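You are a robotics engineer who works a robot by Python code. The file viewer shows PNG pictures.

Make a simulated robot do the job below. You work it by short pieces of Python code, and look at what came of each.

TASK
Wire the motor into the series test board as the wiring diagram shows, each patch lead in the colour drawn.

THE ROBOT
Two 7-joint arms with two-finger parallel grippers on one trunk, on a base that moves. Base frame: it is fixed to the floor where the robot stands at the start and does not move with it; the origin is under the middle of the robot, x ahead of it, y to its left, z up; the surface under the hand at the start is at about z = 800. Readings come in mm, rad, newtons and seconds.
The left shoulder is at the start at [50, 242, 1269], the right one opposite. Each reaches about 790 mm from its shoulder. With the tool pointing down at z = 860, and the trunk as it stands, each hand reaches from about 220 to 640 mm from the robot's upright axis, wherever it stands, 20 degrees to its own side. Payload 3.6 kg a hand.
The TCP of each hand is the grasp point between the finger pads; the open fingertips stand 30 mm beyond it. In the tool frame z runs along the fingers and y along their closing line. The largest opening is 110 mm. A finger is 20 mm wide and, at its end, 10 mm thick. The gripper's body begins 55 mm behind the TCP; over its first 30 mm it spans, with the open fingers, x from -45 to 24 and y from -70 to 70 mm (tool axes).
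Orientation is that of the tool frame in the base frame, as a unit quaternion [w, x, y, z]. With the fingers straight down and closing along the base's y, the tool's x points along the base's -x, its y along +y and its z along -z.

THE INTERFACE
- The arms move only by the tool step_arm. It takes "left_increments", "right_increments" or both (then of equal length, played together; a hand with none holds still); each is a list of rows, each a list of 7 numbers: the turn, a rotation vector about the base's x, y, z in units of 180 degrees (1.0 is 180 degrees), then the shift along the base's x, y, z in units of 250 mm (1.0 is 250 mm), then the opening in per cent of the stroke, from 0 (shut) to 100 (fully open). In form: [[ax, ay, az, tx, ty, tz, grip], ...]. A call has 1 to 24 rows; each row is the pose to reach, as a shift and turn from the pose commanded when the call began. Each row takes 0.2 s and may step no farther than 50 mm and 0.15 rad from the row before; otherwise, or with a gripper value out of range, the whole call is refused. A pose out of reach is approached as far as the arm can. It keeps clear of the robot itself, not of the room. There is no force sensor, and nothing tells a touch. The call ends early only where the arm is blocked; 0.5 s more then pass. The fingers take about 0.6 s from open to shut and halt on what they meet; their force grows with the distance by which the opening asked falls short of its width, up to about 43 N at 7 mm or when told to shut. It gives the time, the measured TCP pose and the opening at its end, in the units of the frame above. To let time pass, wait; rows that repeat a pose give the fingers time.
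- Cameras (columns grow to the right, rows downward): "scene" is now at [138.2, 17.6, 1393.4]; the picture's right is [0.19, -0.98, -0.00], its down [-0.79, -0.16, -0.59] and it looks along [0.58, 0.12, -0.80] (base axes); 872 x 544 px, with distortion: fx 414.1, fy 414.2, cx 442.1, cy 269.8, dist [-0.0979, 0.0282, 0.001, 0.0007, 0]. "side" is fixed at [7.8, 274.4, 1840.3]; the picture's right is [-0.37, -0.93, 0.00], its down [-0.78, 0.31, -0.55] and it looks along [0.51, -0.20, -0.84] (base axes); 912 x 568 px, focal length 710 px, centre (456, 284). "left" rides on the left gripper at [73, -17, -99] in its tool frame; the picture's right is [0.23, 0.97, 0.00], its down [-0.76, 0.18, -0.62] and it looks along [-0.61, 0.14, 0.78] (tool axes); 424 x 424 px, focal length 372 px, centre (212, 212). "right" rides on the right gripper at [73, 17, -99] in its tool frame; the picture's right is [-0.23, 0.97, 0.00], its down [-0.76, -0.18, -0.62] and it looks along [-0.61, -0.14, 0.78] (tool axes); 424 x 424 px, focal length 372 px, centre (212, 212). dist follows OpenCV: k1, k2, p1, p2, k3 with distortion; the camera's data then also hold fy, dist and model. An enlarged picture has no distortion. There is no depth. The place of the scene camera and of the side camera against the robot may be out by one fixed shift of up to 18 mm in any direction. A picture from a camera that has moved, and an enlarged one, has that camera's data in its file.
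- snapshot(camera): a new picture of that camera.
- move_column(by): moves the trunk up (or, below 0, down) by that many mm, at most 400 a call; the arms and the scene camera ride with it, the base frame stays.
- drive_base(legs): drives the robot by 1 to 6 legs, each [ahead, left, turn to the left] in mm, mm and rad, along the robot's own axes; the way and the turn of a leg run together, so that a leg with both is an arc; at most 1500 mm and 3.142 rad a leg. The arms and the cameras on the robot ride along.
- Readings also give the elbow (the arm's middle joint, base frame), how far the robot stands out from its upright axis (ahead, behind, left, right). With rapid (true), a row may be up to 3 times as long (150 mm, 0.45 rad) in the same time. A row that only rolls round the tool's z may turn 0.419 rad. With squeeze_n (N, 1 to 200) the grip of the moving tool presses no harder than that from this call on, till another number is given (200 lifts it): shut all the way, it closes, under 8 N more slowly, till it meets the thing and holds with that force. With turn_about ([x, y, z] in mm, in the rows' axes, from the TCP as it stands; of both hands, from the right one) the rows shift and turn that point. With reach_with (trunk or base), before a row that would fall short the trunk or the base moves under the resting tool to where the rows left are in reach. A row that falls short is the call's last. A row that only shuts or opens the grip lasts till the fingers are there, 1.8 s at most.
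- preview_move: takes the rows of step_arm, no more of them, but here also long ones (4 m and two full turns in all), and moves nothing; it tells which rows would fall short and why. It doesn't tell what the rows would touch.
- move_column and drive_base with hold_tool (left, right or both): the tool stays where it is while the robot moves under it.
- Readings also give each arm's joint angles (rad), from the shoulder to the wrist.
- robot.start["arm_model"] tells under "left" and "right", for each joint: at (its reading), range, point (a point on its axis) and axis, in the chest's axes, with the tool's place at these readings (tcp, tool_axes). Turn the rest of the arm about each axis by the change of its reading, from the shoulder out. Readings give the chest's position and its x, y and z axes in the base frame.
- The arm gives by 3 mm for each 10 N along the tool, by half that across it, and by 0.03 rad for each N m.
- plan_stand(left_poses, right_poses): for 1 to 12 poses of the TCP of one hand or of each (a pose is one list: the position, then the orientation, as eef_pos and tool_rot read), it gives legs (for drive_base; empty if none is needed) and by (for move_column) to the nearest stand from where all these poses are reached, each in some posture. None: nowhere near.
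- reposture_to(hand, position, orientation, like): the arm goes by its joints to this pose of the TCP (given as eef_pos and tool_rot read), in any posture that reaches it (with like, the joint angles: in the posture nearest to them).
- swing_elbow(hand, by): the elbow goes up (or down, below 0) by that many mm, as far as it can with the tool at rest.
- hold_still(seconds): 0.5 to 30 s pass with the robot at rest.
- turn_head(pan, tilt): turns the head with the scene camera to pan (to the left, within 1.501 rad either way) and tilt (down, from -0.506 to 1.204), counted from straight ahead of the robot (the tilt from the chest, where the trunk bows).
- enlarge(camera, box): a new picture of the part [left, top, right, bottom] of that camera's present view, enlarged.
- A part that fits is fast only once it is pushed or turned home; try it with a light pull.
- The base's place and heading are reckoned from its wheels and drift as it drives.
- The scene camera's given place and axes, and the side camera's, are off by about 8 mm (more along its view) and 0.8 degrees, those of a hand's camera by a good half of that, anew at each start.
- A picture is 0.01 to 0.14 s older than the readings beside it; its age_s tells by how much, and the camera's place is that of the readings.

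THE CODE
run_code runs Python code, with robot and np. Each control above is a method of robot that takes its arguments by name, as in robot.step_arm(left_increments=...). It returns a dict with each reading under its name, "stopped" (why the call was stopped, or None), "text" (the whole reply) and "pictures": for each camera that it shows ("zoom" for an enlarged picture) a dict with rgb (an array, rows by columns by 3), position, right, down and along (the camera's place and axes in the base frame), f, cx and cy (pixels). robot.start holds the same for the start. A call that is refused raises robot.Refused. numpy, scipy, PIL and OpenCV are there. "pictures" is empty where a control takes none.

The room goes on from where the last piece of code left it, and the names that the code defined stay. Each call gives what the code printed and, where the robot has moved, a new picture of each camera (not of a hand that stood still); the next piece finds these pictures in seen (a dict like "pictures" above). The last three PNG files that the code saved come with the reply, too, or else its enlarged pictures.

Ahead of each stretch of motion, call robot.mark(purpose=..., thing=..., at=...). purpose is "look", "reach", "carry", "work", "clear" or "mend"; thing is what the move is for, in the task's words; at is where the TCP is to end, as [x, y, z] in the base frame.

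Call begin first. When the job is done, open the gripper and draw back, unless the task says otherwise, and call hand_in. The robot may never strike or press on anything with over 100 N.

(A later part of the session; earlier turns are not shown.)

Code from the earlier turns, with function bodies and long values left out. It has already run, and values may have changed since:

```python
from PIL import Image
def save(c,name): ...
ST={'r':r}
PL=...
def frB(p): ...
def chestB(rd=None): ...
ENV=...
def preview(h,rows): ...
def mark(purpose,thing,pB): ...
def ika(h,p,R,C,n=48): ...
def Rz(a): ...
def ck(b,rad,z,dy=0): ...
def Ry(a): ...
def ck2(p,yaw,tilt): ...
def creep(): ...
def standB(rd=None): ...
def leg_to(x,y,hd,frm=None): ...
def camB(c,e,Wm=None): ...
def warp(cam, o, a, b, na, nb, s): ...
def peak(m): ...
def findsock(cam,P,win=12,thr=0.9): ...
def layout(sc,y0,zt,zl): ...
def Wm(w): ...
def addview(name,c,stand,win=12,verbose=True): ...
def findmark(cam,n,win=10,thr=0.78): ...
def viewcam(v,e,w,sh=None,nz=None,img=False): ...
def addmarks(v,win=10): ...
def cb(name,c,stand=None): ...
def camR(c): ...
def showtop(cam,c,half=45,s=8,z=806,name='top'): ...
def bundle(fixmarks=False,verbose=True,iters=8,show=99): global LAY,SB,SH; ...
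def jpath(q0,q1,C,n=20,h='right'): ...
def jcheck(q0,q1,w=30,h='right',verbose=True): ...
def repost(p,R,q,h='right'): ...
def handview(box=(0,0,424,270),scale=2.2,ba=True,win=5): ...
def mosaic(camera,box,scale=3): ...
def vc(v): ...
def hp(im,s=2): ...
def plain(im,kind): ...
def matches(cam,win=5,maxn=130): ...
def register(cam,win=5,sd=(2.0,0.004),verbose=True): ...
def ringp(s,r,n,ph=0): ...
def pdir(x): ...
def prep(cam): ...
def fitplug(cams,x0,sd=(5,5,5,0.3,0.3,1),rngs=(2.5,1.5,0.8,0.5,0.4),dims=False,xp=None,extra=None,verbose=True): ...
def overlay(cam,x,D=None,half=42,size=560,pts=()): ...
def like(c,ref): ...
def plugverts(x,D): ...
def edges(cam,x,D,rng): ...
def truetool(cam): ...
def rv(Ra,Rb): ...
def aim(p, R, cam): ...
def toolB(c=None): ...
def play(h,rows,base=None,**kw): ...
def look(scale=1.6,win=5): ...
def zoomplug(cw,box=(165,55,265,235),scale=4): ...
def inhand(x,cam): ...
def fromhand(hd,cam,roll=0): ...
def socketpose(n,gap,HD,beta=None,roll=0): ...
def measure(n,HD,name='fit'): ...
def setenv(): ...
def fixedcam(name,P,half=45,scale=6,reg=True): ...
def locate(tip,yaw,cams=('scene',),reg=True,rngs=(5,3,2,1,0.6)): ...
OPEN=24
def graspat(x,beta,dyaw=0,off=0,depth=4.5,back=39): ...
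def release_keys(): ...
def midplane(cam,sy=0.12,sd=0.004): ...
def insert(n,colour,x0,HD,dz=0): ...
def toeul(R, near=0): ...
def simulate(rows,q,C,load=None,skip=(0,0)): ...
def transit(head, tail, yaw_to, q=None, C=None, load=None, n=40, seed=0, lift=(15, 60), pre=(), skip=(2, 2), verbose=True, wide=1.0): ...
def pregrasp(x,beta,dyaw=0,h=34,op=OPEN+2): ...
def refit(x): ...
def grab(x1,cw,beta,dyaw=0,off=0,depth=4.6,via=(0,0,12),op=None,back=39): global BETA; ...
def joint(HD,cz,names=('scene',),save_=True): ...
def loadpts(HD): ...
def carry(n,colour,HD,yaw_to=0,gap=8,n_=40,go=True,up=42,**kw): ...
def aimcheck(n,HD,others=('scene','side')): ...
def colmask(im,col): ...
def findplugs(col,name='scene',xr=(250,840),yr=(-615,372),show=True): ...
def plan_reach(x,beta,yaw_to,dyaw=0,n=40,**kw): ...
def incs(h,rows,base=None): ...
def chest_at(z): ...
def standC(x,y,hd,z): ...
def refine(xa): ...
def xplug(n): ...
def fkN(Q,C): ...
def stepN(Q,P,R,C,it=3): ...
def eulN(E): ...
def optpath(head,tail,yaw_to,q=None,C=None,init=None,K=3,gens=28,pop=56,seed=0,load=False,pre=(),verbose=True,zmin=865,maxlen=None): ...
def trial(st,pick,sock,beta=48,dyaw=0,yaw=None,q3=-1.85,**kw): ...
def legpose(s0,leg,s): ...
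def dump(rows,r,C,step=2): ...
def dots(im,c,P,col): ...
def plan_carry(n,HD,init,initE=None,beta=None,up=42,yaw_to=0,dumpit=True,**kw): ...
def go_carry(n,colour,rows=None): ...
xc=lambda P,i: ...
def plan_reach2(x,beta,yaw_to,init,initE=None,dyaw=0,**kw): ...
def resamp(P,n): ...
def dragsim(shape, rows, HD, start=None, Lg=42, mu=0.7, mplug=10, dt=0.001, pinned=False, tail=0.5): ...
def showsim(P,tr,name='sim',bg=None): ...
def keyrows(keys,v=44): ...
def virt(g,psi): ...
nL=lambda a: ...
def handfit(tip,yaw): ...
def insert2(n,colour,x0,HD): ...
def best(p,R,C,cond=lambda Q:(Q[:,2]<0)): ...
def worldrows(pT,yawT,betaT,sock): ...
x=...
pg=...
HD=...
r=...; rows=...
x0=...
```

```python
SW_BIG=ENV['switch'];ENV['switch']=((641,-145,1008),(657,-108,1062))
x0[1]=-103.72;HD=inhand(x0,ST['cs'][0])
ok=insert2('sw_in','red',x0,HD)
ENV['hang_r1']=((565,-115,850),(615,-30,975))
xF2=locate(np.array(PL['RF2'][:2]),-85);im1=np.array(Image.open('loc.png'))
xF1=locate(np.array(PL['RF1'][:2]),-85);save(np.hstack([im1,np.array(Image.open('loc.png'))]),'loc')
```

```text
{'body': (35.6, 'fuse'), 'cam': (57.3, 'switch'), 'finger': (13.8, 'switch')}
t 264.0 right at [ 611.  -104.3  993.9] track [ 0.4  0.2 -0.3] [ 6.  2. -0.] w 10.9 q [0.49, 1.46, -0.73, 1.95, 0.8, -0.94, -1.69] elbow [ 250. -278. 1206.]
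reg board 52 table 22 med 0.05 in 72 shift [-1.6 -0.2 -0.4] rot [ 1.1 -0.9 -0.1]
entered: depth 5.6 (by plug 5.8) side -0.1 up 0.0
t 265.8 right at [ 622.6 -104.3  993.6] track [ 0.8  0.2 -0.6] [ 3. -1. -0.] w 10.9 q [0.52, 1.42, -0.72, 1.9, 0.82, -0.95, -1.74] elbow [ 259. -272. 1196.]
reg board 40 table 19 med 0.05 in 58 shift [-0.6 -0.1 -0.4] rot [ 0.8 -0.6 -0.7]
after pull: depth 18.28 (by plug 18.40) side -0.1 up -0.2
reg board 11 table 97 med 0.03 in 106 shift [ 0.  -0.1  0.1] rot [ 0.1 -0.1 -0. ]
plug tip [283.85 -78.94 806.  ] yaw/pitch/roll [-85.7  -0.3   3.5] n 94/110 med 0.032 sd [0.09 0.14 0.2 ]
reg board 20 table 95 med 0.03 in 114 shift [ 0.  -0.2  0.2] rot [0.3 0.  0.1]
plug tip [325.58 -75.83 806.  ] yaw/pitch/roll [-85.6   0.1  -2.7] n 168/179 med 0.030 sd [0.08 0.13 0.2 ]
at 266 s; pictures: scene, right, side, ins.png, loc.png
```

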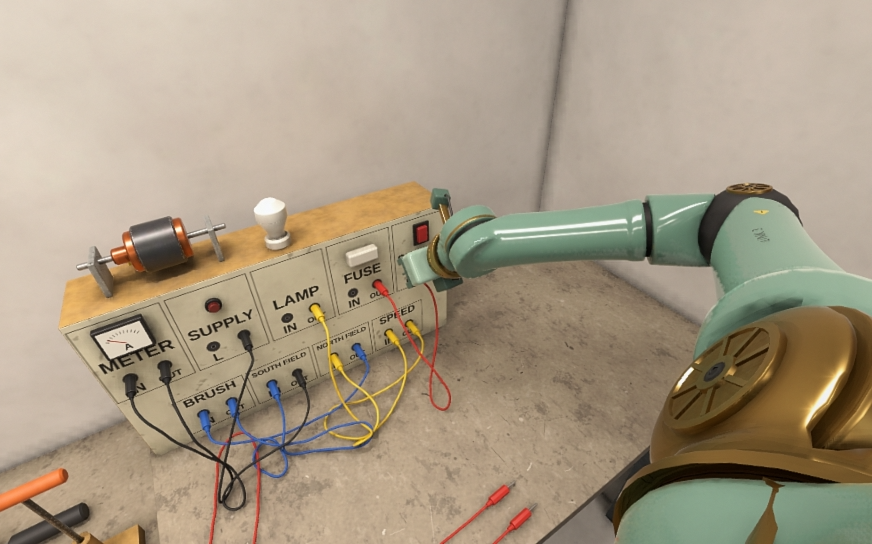

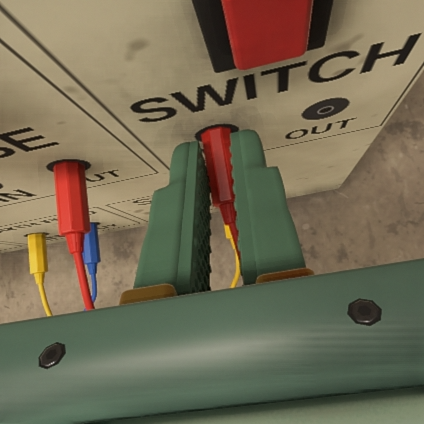

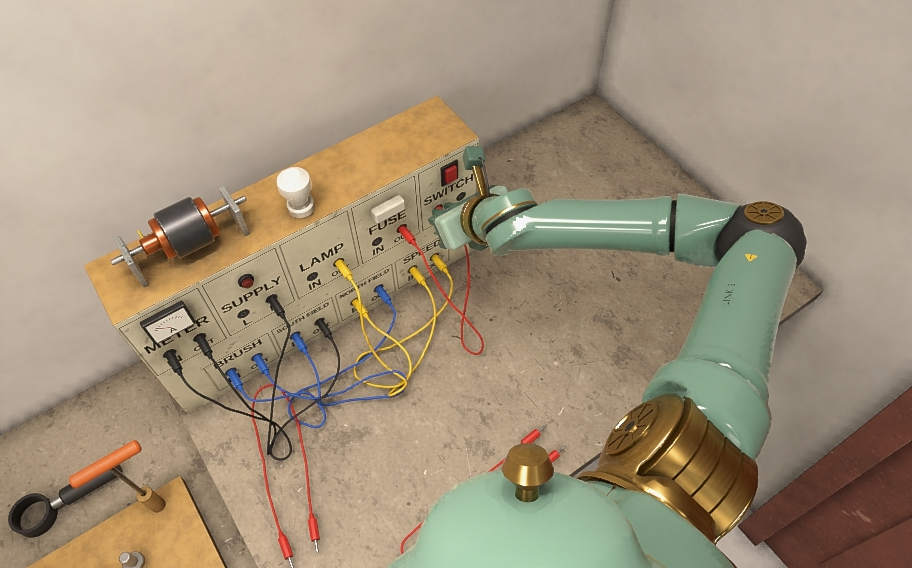

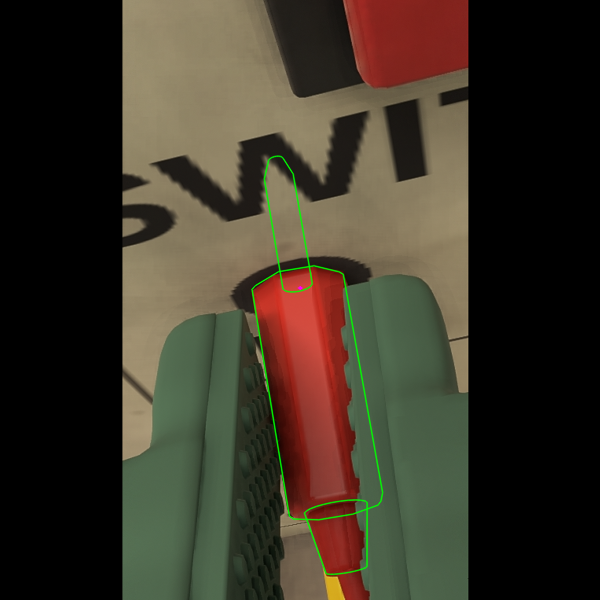

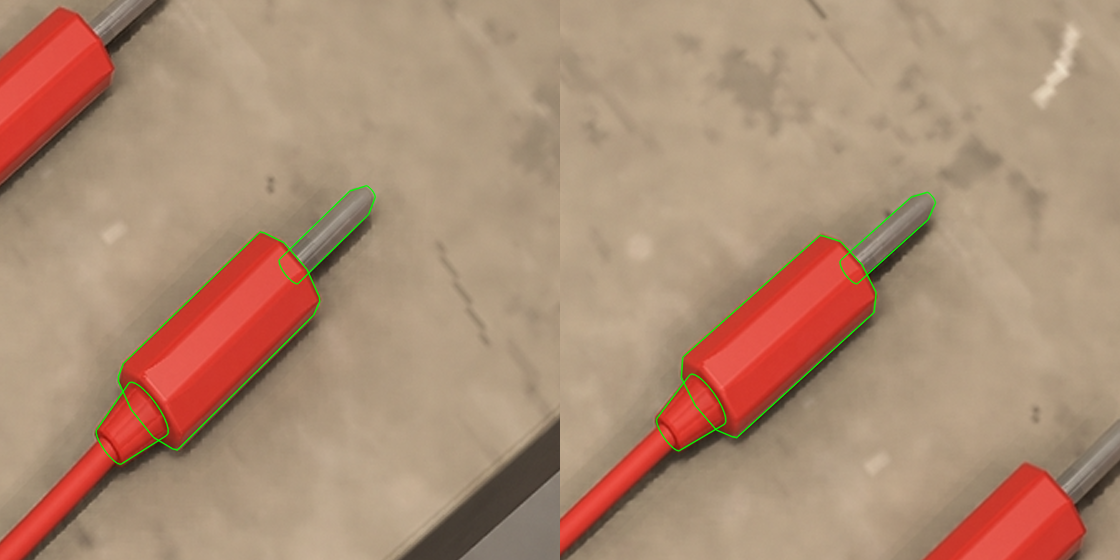

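```python
C=chestB();print(ST['r']['right_joint angles'])
for nm,xx in (('F2',xF2),('F1',xF1)):
  for beta,dy in ((43,0),(43,15),(47,0)):
    pg,tail=pregrasp(xx,beta,dy)
    for lab,p in (('grasp',pg),('pre',tail[1][0])):
        Q,E,Mg=ika('right',p,tail[1][1],C,72);k=(Q[:,2]<0)&(Mg>0.1)&(E[:,2]>950)
        print(nm,beta,dy,lab,k.sum(),[(q_.round(1).tolist(),e_.round().tolist(),round(m_,2)) for q_,e_,m_ in list(zip(Q[k],E[k],Mg[k]))[::max(1,k.sum()-1)]])
```

```text
[0.52, 1.424, -0.724, 1.902, 0.82, -0.949, -1.742]
F2 43 0 grasp 17 [([1.3, 0.7, -2.4, 2.2, 1.7, -2.1, 1.2], [398.0, -95.0, 1138.0], np.float64(0.2)), ([-0.4, -0.2, -0.0, 2.2, 1.4, 2.2, 0.8], [-13.0, 41.0, 963.0], np.float64(0.17))]
F2 43 0 pre 13 [([1.4, 0.7, -2.4, 2.3, 1.8, -2.1, 1.3], [409.0, -89.0, 1163.0], np.float64(0.17)), ([-0.4, -0.3, -0.0, 2.3, 1.3, 2.2, 0.7], [-14.0, 61.0, 967.0], np.float64(0.1))]
F2 43 15 grasp 26 [([1.3, 0.6, -2.5, 2.3, 1.6, -2.2, 1.2], [400.0, -80.0, 1129.0], np.float64(0.11)), ([-0.5, -0.2, -0.1, 2.3, 1.6, 1.8, 0.9], [-48.0, 30.0, 982.0], np.float64(0.17))]
F2 43 15 pre 21 [([1.4, 0.6, -2.4, 2.4, 1.7, -2.3, 1.3], [403.0, -87.0, 1143.0], np.float64(0.15)), ([-0.5, -0.3, -0.1, 2.4, 1.5, 1.9, 0.7], [-52.0, 46.0, 986.0], np.float64(0.11))]
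F2 47 0 grasp 16 [([1.3, 0.6, -2.3, 2.1, 1.8, -2.2, 1.3], [398.0, -84.0, 1127.0], np.float64(0.22)), ([-0.4, -0.2, -0.1, 2.1, 1.3, 2.1, 0.9], [-12.0, 44.0, 963.0], np.float64(0.16))]
F2 47 0 pre 11 [([1.4, 0.6, -2.4, 2.2, 1.9, -2.2, 1.3], [409.0, -77.0, 1153.0], np.float64(0.19)), ([-0.4, -0.2, -0.1, 2.2, 1.2, 2.3, 0.7], [-8.0, 42.0, 961.0], np.float64(0.17))]
F1 43 0 grasp 9 [([1.3, 0.7, -2.3, 2.1, 1.7, -2.1, 1.0], [393.0, -112.0, 1142.0], np.float64(0.31)), ([0.8, 0.9, -1.7, 2.1, 2.7, 2.7, 2.0], [326.0, -162.0, 1077.0], np.float64(0.14))]
F1 43 0 pre 8 [([1.4, 0.7, -2.3, 2.2, 1.8, -2.2, 1.1], [402.0, -108.0, 1168.0], np.float64(0.28)), ([1.5, 0.7, -2.4, 2.2, -2.7, 2.0, 2.8], [411.0, -93.0, 1181.0], np.float64(0.16))]
F1 43 15 grasp 27 [([1.3, 0.7, -2.4, 2.2, 1.6, -2.2, 1.0], [395.0, -103.0, 1139.0], np.float64(0.21)), ([-0.4, -0.2, -0.0, 2.2, 1.6, 1.9, 0.8], [-9.0, 45.0, 962.0], np.float64(0.16))]
F1 43 15 pre 12 [([1.4, 0.7, -2.4, 2.3, 1.7, -2.2, 1.1], [406.0, -96.0, 1165.0], np.float64(0.17)), ([-0.4, -0.2, -0.1, 2.3, 1.5, 2.0, 0.6], [-6.0, 42.0, 960.0], np.float64(0.17))]
F1 47 0 grasp 8 [([1.3, 0.7, -2.2, 2.1, 1.8, -2.2, 1.1], [394.0, -100.0, 1132.0], np.float64(0.33)), ([1.4, 0.6, -2.4, 2.1, -2.7, 2.0, 2.9], [412.0, -71.0, 1156.0], np.float64(0.13))]
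F1 47 0 pre 8 [([1.4, 0.7, -2.3, 2.2, 1.9, -2.3, 1.2], [404.0, -96.0, 1158.0], np.float64(0.29)), ([1.5, 0.6, -2.4, 2.2, -2.7, 2.1, 2.8], [413.0, -81.0, 1171.0], np.float64(0.15))]
at 266 s; pictures: none, as the robot has not moved
```

```python
ENV['switch']=((634,-148,1006),(657,-105,1066));ENV['clutter']=((470,-130,800),(656,310,822))
rows,pg,r=plan_reach2(xF2,45,np.degrees(xF2[3]),[(520,-70,980),(420,-20,925),(330,0,900)],[(-20,35,0),(-48,28,0),(-72,33,0)],zmin=885,gens=44,q6=-0.55,qend=np.array([1.3,0.7,-2.25,2.2,1.9,-2.3,1.3]))
print(preview('right',rows+[(pg,rows[-1][1],OPEN)]))
```

```text
cost 35 rows 18 [[531, -37, 1026, -34, 35, -3], [448, -4, 955, -57, 35, -3], [296, -24, 895, -86, 43, -3]]
   q [ 1.1   0.81 -2.01  2.27  2.06 -2.65  1.48] mg 0.16 j4 dq 0.38 err 0.1 elbow [ 365. -136. 1109.] {}
0 [ 623. -104.  994.] [-0. 48.  0.] el [ 257. -272. 1194.] wr [ 481. -104. 1121.] [ 0.5  1.4 -0.7  1.9  0.8 -1.  -1.7]
3 [ 585. -100. 1025.] [-3. 47. -0.] el [ 242. -283. 1233.] wr [ 447.  -93. 1155.] [ 0.5  1.6 -0.7  2.1  0.9 -1.1 -1.6]
6 [ 550.  -55. 1026.] [-24.  37.  -2.] el [ 288. -245. 1158.] wr [ 448.   -4. 1178.] [ 0.7  1.2 -0.7  2.2  1.3 -2.  -1. ]
9 [486. -13. 990.] [-47.  35.  -3.] el [ 332. -203. 1144.] wr [ 419.   73. 1146.] [ 1.   1.1 -1.1  2.2  1.8 -2.6 -0. ]
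12 [391. -11. 924.] [-71.  36.  -3.] el [ 353. -182. 1149.] wr [ 363.   99. 1077.] [ 1.2  1.  -1.6  2.3  2.  -2.7  0.8]
15 [279. -12. 895.] [-86.  45.  -0.] el [ 384. -123. 1133.] wr [ 269.  122. 1030.] [ 1.2  0.8 -2.1  2.4  2.2 -2.7  1.6]
at grasp [ 0.93  0.83 -1.9   2.17  1.92 -2.65  1.38] 0.0 {'body': (36.9, 'table'), 'cam': (144.0, 'table'), 'finger': (1.5, 'table'), 'upper': (187.6, 'hang_r1'), 'fore': (109.2, 'table')}
every row is in reach
every row is in reach
at 266 s; pictures: scene, side
```

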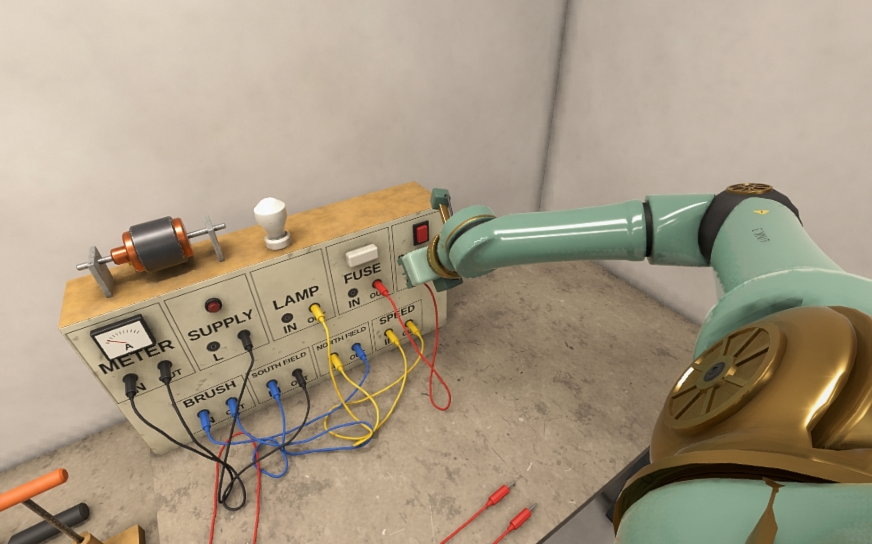

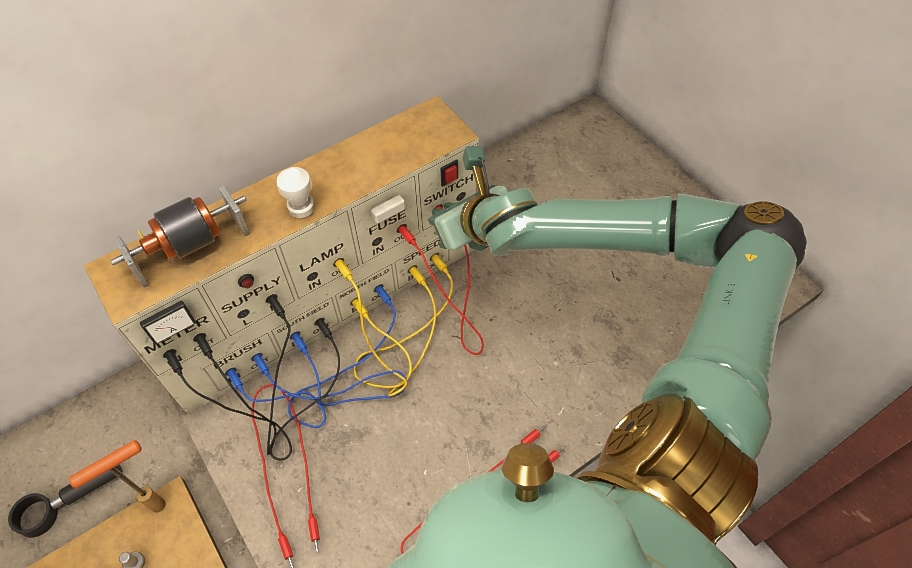

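```python
mark('reach','red patch lead at the bench edge',pg)
if play('right',rows):
    x1,qq,cw=refit(xF2)
    pv=preview('right',[(*aim(*graspat(x1,45),cw),OPEN)]);print(pv)
    if qq>90 and np.linalg.norm(x1[:2]-xF2[:2])<4 and pv.startswith('every'):
        HD=grab(x1,cw,45,depth=4.6)
        if HD is not None: HD=joint(HD,ST['cz'])
```

```text
t 270.7 right at [281.  -19.6 864.9] track [1.6 0.4 1.1] [-4.  3. -1.] w 28.5 q [1.21, 0.78, -2.12, 2.27, 2.0, -2.5, 1.41] elbow [ 376. -126. 1122.]
reg board 0 table 55 med 0.05 in 55 shift [-0.1  0.1 -0.8] rot [ 2.6  1.7 -1.2]
plug tip [283.88 -78.9  806.  ] yaw/pitch/roll [-85.6  -0.    1.2] n 132/149 med 0.032 sd [0.07 0.07 0.14]
true-cmd [1.4 1.3 0.5]
every row is in reach
t 272.5 right at [277.9 -26.2 828.8] track [-0.6  1.1 -0.4] [-1.  2.  2.] w 10.7 q [1.08, 0.78, -2.08, 2.18, 1.84, -2.45, 1.31] elbow [ 368. -131. 1098.]
reg board 0 table 16 med 0.04 in 16 shift [ 0.3  0.  -0.7] rot [-1.1 -1.7 -0.2]
off [-1.4  0.3 -1.2] lowest 800.1
plug tip [282.35 -79.14 806.02] yaw/pitch/roll [-86.1  -0.1   0.4] n 88/96 med 0.042 sd [0.09 0.07 0.1 ]
plug tip [282.51 -79.   805.96] yaw/pitch/roll [-85.7  -1.2   2.7] n 66/87 med 0.060 sd [0.1  0.14 0.65]
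plug tip [282.51 -79.06 806.13] yaw/pitch/roll [-85.8  -0.2   1.7] n 74/92 med 0.078 sd [0.09 0.1  0.24]
flat True (array([22.024,  0.367, 53.682]), array([0.703, 0.006, 0.711]))
reg board 10 table 38 med 0.05 in 47 shift [ 0.  -0.1  0.1] rot [0.2 0.  0.1]
plug tip [282.39 -79.05 805.98] yaw/pitch/roll [-85.8  -1.    2.1] n 120/141 med 0.076 sd [0.09 0.1  0.39]
(array([21.908,  0.481, 53.777]), array([0.694, 0.008, 0.72 ]))
at 273 s; pictures: scene, right, side, pre.png, fit.png, joint.png
```

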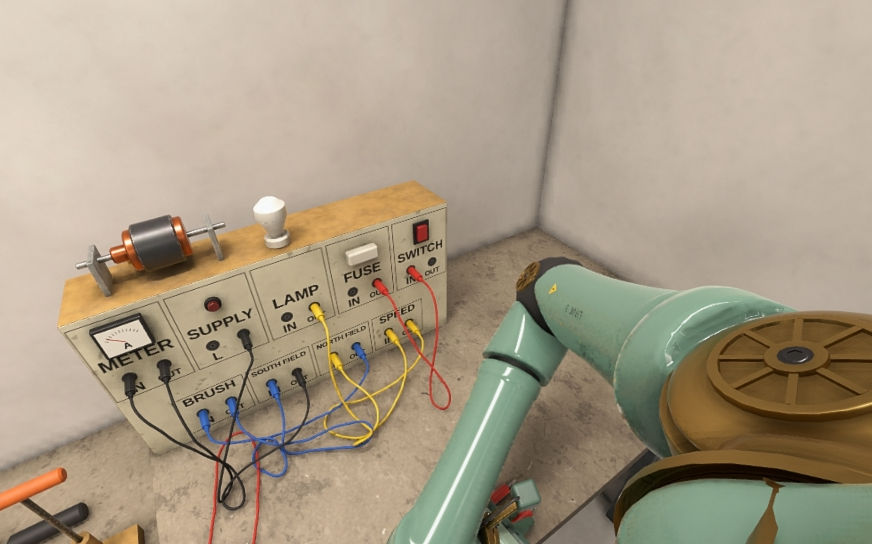

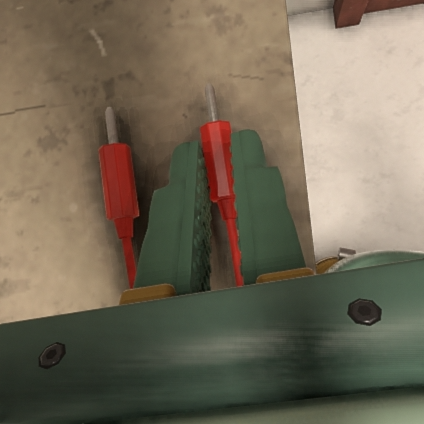

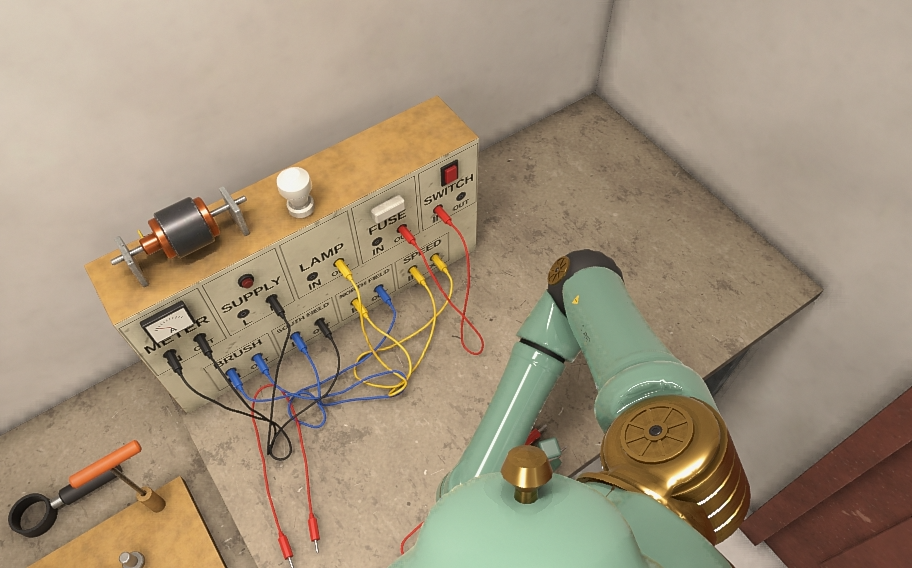

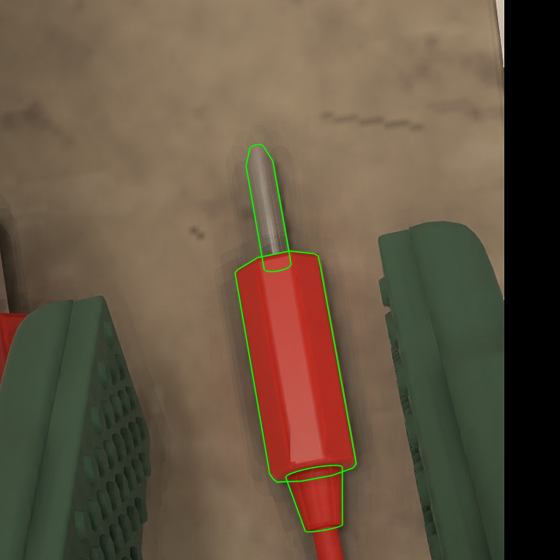

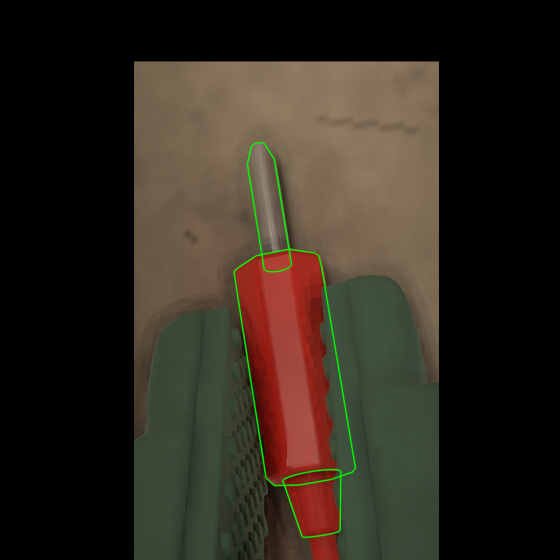

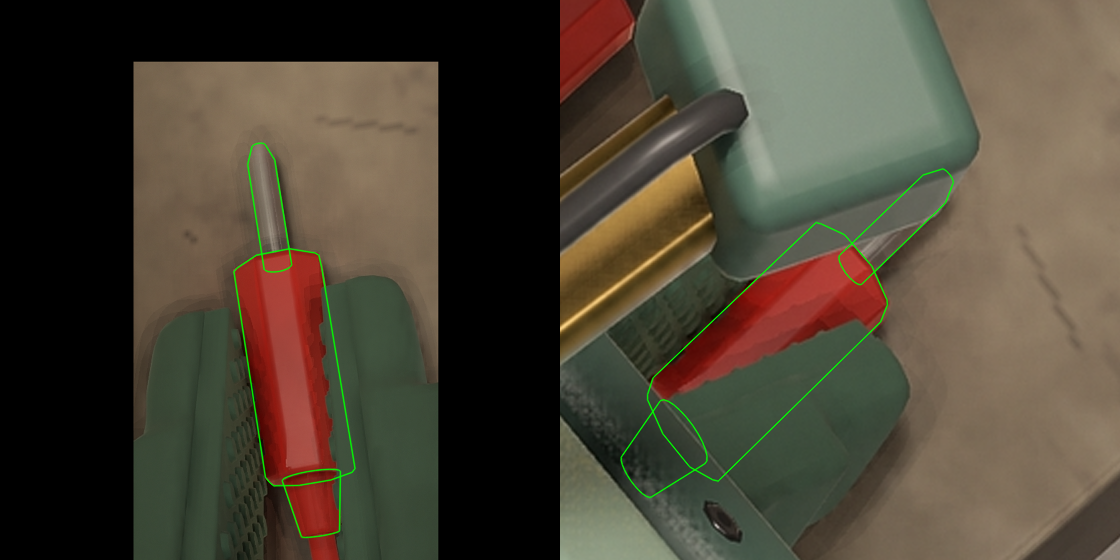

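```python
OFF=np.array([1.5,0.0,0.3])
rows,r=plan_carry('lamp_in',HD,[(340,10,915),(430,55,965),(510,95,998)],[(-72,40,0),(-48,36,0),(-20,40,0)],zmin=885,gens=32,q6=-0.55,ezend=1120,xcost=lambda P,i:0.05*np.clip(P[:,2]-1010,0,None)+0.05*np.clip(P[:,1]-120,0,None))
```

```text
cost 27 rows 17 [[291, -47, 883, -85, 42, -3], [491, 25, 939, -37, 42, -3], [489, 102, 999, -7, 40, -2]]
   q [ 1.25  0.94 -1.45  2.    0.93 -1.61 -1.17] mg 0.16 j4 dq 0.25 err 0.1 elbow [ 374. -160. 1160.] {'finger': (18.2, 'hang_sup_N', 13)}
0 [278. -27. 838.] [-85.  45.   0.] el [ 367. -131. 1105.] wr [267. 107. 973.] [ 1.1  0.8 -2.1  2.2  1.9 -2.5  1.3]
3 [337. -41. 898.] [-79.  42.  -3.] el [ 366. -172. 1163.] wr [ 320.   85. 1039.] [ 1.3  1.  -2.   2.3  1.9 -2.5  1. ]
6 [453.  -6. 920.] [-55.  42.  -3.] el [ 366. -169. 1157.] wr [ 386.  103. 1061.] [ 1.3  1.  -1.8  2.2  1.7 -2.5  0.3]
9 [491.  40. 951.] [-30.  42.  -3.] el [ 360. -172. 1148.] wr [ 385.  111. 1092.] [ 1.2  1.  -1.6  2.2  1.4 -2.3 -0.2]
12 [490. 103. 999.] [-7. 40. -2.] el [ 369. -168. 1162.] wr [ 368.  121. 1144.] [ 1.3  1.  -1.5  2.3  1.3 -2.1 -0.7]
15 [590. 115. 994.] [ 0. 46. -0.] el [ 373. -162. 1161.] wr [ 453.  114. 1126.] [ 1.3  0.9 -1.4  2.   0.9 -1.6 -1.2]
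every row is in reach
at 273 s; pictures: scene, side
```

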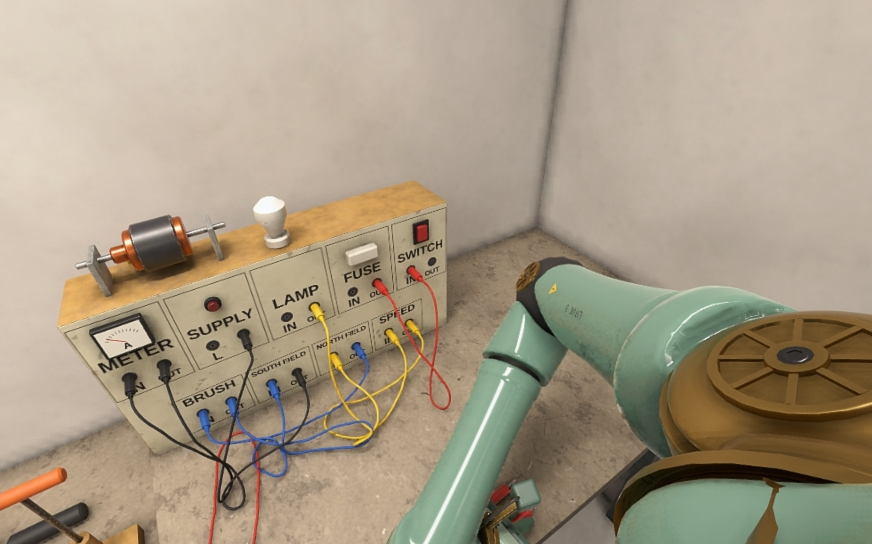

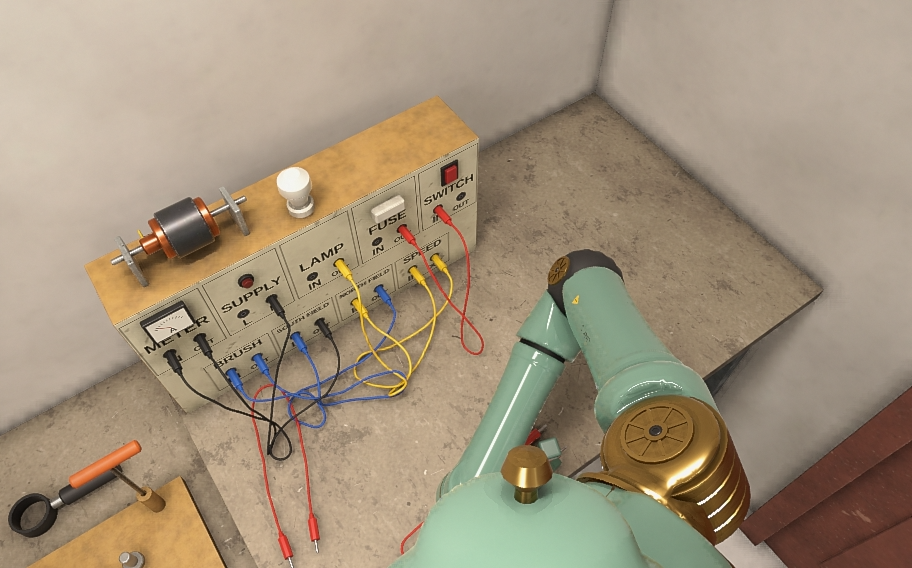

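```python
if go_carry('lamp_in','red'):
    x0,xa=aimcheck('lamp_in',HD)
```

```text
t 277.1 right at [597.  112.5 989.9] track [ 0.9 -2.7 -1.6] [-1.  0. -1.] w 10.7 q [1.31, 0.95, -1.52, 1.99, 0.93, -1.58, -1.15] elbow [ 373. -160. 1170.]
reg board 48 table 2 med 0.06 in 48 shift [-0.7 -0.2  0.7] rot [ 2.3  1.5 -1.2]
plug tip [649.37 112.55 969.13] yaw/pitch/roll [-0.1  0.4  3.2] n 91/115 med 0.075 sd [0.15 0.09 0.42]
expected [649.45 112.43 969.29] [-0.2 -0.1] to socket [7.05 2.73 0.32] true-cmd [-0.5 -2.6 -0.5]
reg board 37 table 48 med 0.04 in 82 shift [ 0.  -0.1 -0. ] rot [ 0.2 -0.2  0.1]
at 277 s; pictures: scene, right, side, aim.png
```

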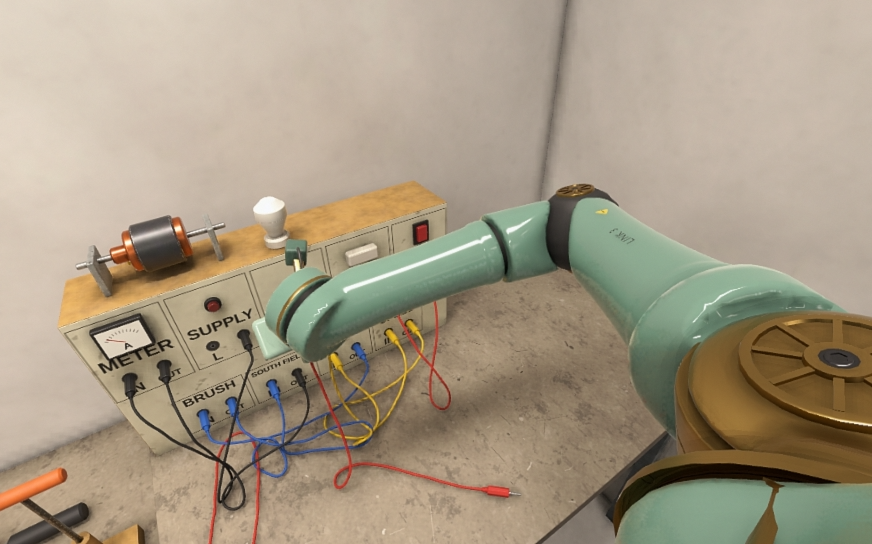

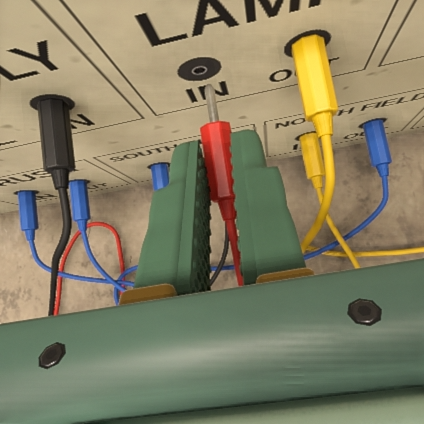

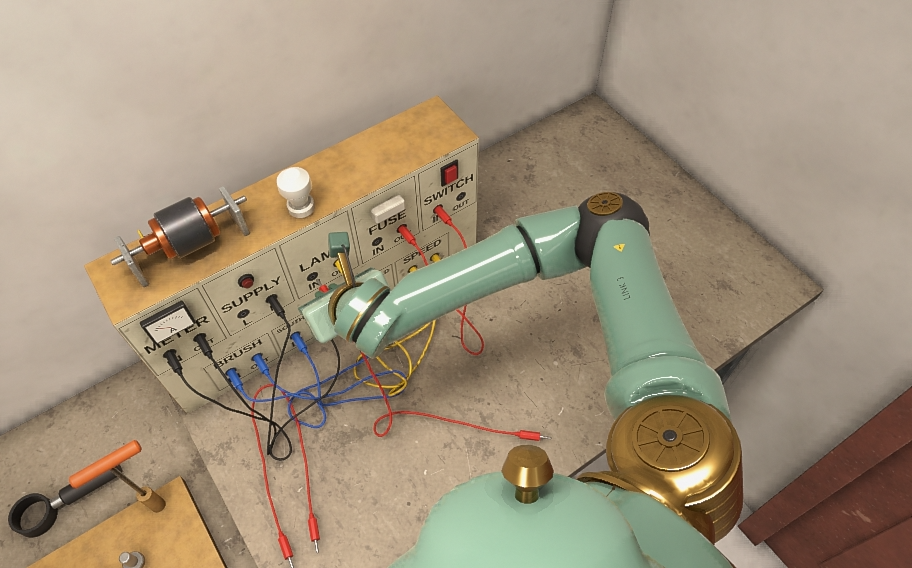

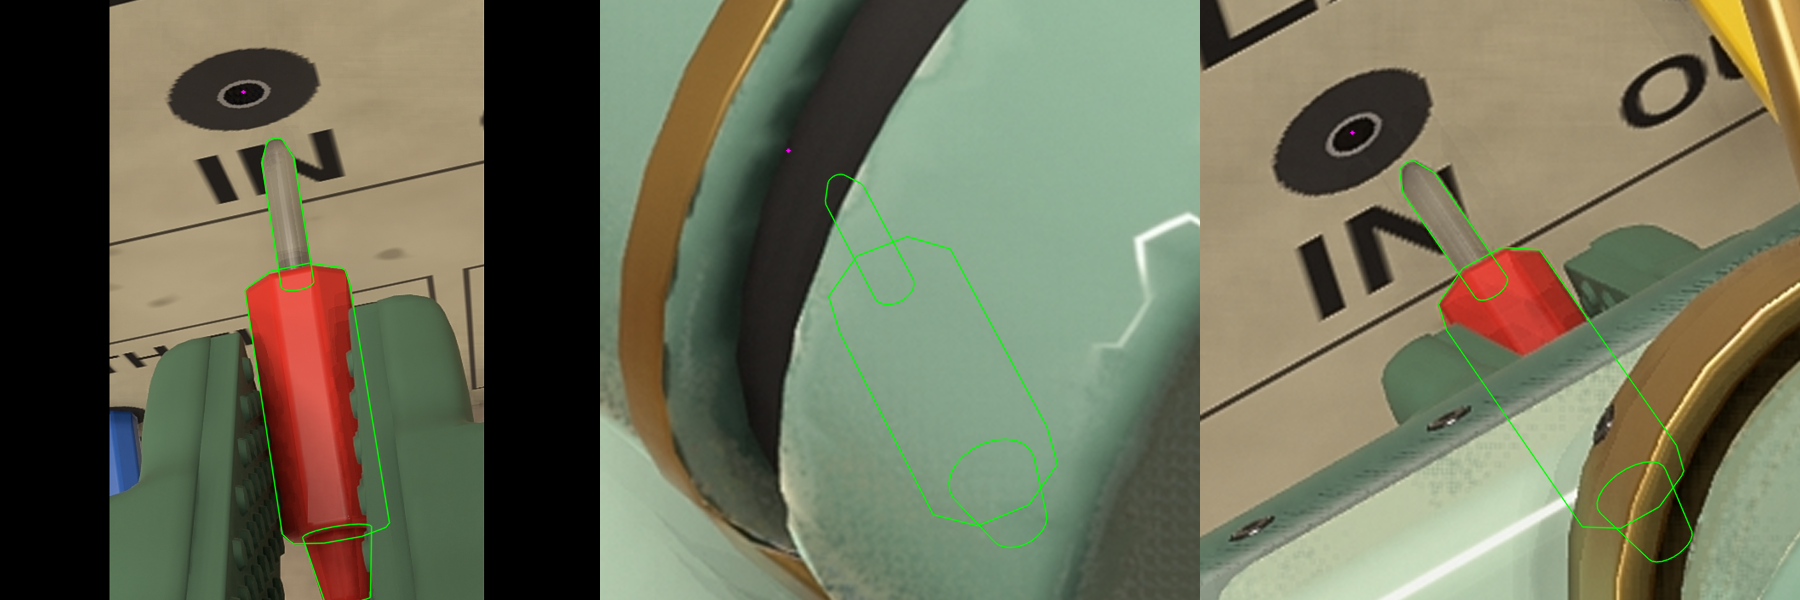

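```python
x0[1]=112.52
ok=insert2('lamp_in','red',x0,HD)
F=findplugs('red',xr=(260,420),yr=(-200,100),show=False)
if ok and F:
    x=locate(*F[0]);ENV['hang_li']=((545,85,850),(615,125,975))
    rows,pg,r=plan_reach2(x,45,np.degrees(x[3]),[(510,80,1000),(440,30,950),(375,-10,905)],[(-30,36,0),(-65,32,0),(-100,36,0)],zmin=885,gens=40,q6=-0.55)
    print(preview('right',rows+[(pg,rows[-1][1],OPEN)]))
```

```text
{'body': (44.2, 'pilot'), 'cam': (39.6, 'lamp'), 'finger': (16.3, 'P_lamp_out')}
t 278.4 right at [610.5 117.1 991.3] track [ 1.4 -0.8 -0.5] [-3.  2. -9.] w 10.7 q [1.32, 0.92, -1.52, 1.94, 0.94, -1.56, -1.18] elbow [ 382. -158. 1171.]
reg board 39 table 0 med 0.06 in 39 shift [-2.2 -1.5 -0.8] rot [ 1.6 -0.3  0.3]
entered: depth 5.1 (by plug 4.9) side 0.2 up -0.4
t 280.0 right at [623.2 117.4 990.2] track [ 2.9 -0.5 -1.6] [-2.  2. -7.] w 10.5 q [1.32, 0.91, -1.51, 1.89, 0.94, -1.52, -1.22] elbow [ 381. -152. 1167.]
reg board 42 table 0 med 0.04 in 42 shift [-1.6 -1.9  0.7] rot [ 1.1  1.8 -0.7]
after pull: depth 18.17 (by plug 18.09) side -0.0 up -0.2
red [307. -67.] -139 1802
reg board 16 table 76 med 0.03 in 92 shift [-0.  -0.2  0.1] rot [ 0.2 -0.1  0.1]
plug tip [306.34 -67.84 805.95] yaw/pitch/roll [-139.3    0.1   -2.9] n 162/194 med 0.032 sd [0.08 0.09 0.2 ]
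cost 24 rows 23 [[544, 78, 1019, -32, 46, 0], [453, 30, 968, -65, 46, 0], [399, 1, 927, -115, 45, 0]]
   q [ 1.1   0.98 -1.65  1.82  2.32 -2.29  1.34] mg 0.27 j6 dq 0.30 err 0.1 elbow [ 351. -176. 1133.] {'finger': (14.8, 'hang_li', 7)}
0 [621. 118. 992.] [ 0. 46. -0.] el [ 383. -150. 1170.] wr [ 484.  117. 1124.] [ 1.3  0.9 -1.5  1.9  0.9 -1.5 -1.2]
3 [ 584.  114. 1022.] [-2. 46. -0.] el [ 380. -160. 1181.] wr [ 448.  120. 1154.] [ 1.4  0.9 -1.5  2.1  1.1 -1.7 -1. ]
6 [ 553.   85. 1020.] [-27.  46.  -0.] el [ 391. -139. 1175.] wr [ 431.  147. 1152.] [ 1.4  0.9 -1.5  2.1  1.4 -2.3 -0.4]
9 [487.  47. 991.] [-51.  46.  -0.] el [ 405. -122. 1211.] wr [ 402.  154. 1124.] [ 1.6  0.8 -1.9  2.1  1.9 -2.6  0.5]
12 [438.  22. 958.] [-76.  45.  -0.] el [ 410. -110. 1211.] wr [ 405.  154. 1091.] [ 1.6  0.8 -2.   2.1  2.2 -2.6  0.9]
15 [415.  10. 940.] [-100.   45.   -0.] el [ 406. -117. 1196.] wr [ 439.  143. 1073.] [ 1.5  0.8 -2.   2.   2.4 -2.5  1.2]
18 [385.  -7. 919.] [-125.   45.    0.] el [ 385. -148. 1174.] wr [ 462.  104. 1053.] [ 1.4  0.9 -1.8  1.9  2.5 -2.4  1.3]
21 [352. -28. 873.] [-139.   45.   -0.] el [ 353. -177. 1139.] wr [ 454.   60. 1007.] [ 1.1  1.  -1.7  1.8  2.3 -2.3  1.4]
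at grasp [ 1.    0.95 -1.62  1.74  2.2  -2.22  1.26] 0.0 {'body': (36.9, 'table'), 'cam': (144.0, 'table'), 'finger': (1.5, 'table'), 'upper': (203.9, 'hang_r1'), 'fore': (46.2, 'hang_li')}
every row is in reach
every row is in reach
at 280 s; pictures: scene, right, side, ins.png, loc.png
```

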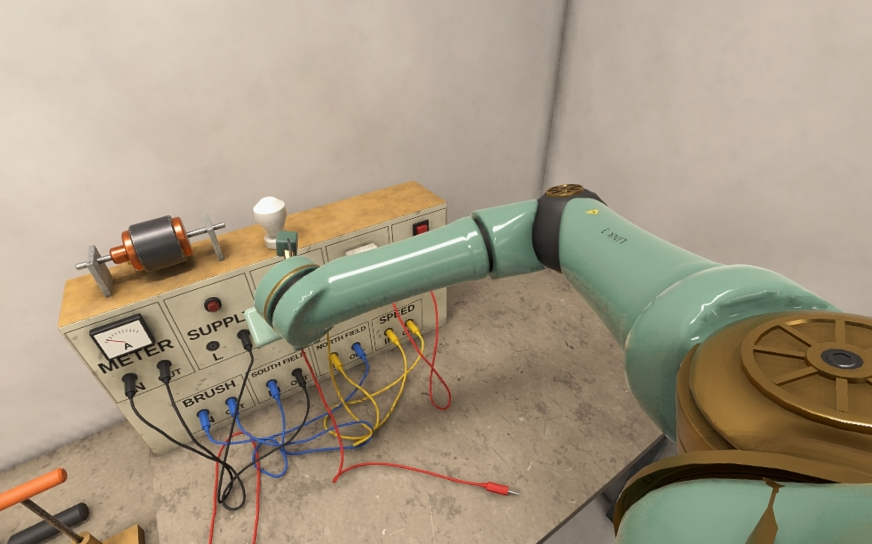

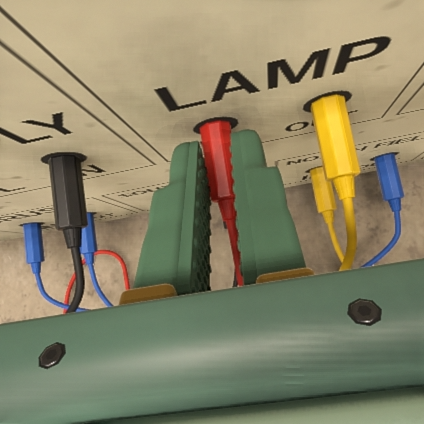

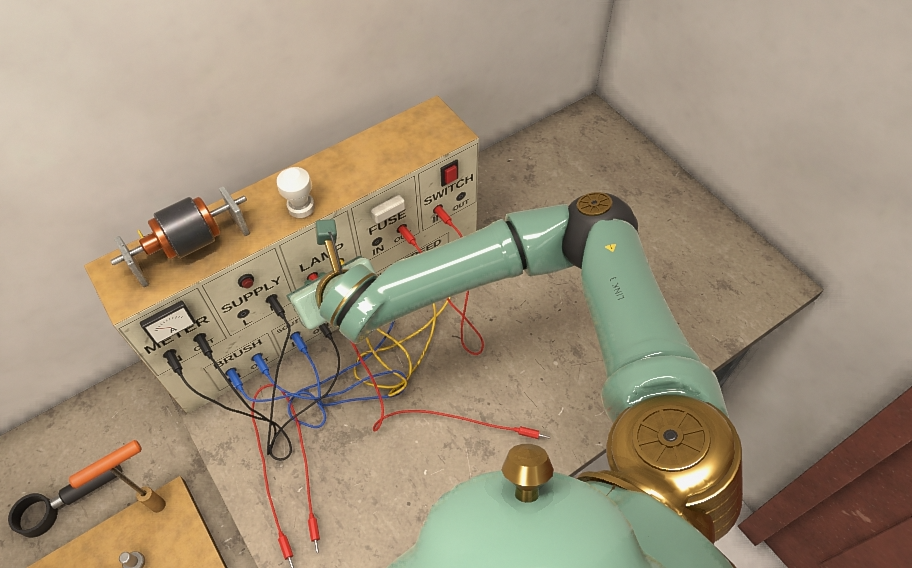

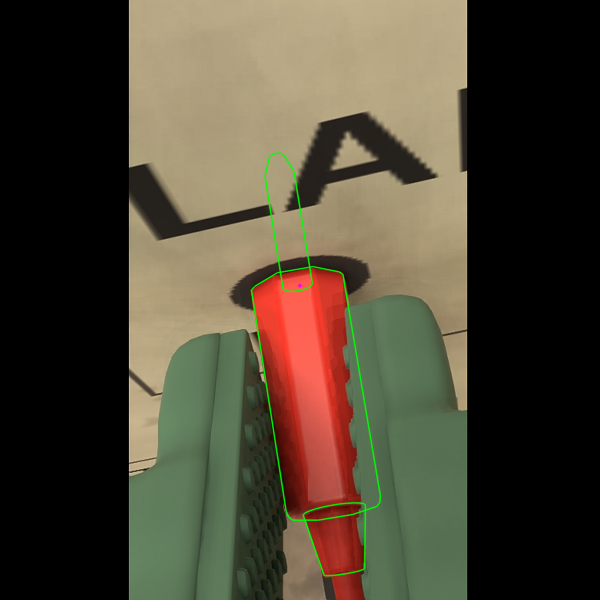

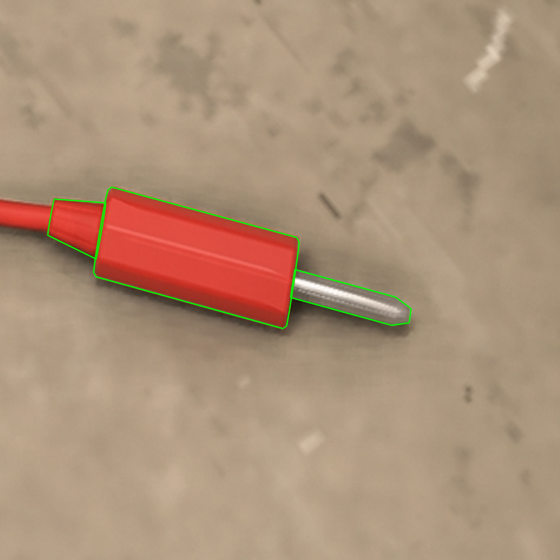

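```python
import inspect
print(preview('right',rows))
mark('reach','free plug of the red patch lead',pg); 
if play('right',rows):
    x1,qq,cw=refit(x); print(x1.round(2),np.degrees(x1[3]),qq)
```

```text
every row is in reach
t 285.0 right at [351.  -29.5 863.4] track [-0.2 -0.2 -0.3] [-6.  4. -2.] w 28.0 q [1.45, 0.91, -2.13, 1.81, 2.27, -1.92, 1.13] elbow [ 384. -155. 1179.]
reg board 0 table 44 med 0.03 in 44 shift [-0.7 -0.3 -1.2] rot [-0.2 -0.7 -1.7]
plug tip [306.5  -67.89 805.98] yaw/pitch/roll [-139.1   -0.1    1.6] n 132/151 med 0.036 sd [0.07 0.07 0.14]
true-cmd [-0.3 -0.2 -1.3]
[306.5  -67.89 805.98  -2.43  -0.     0.03] -139.1170508973536 132
at 285 s; pictures: scene, right, side, pre.png
```

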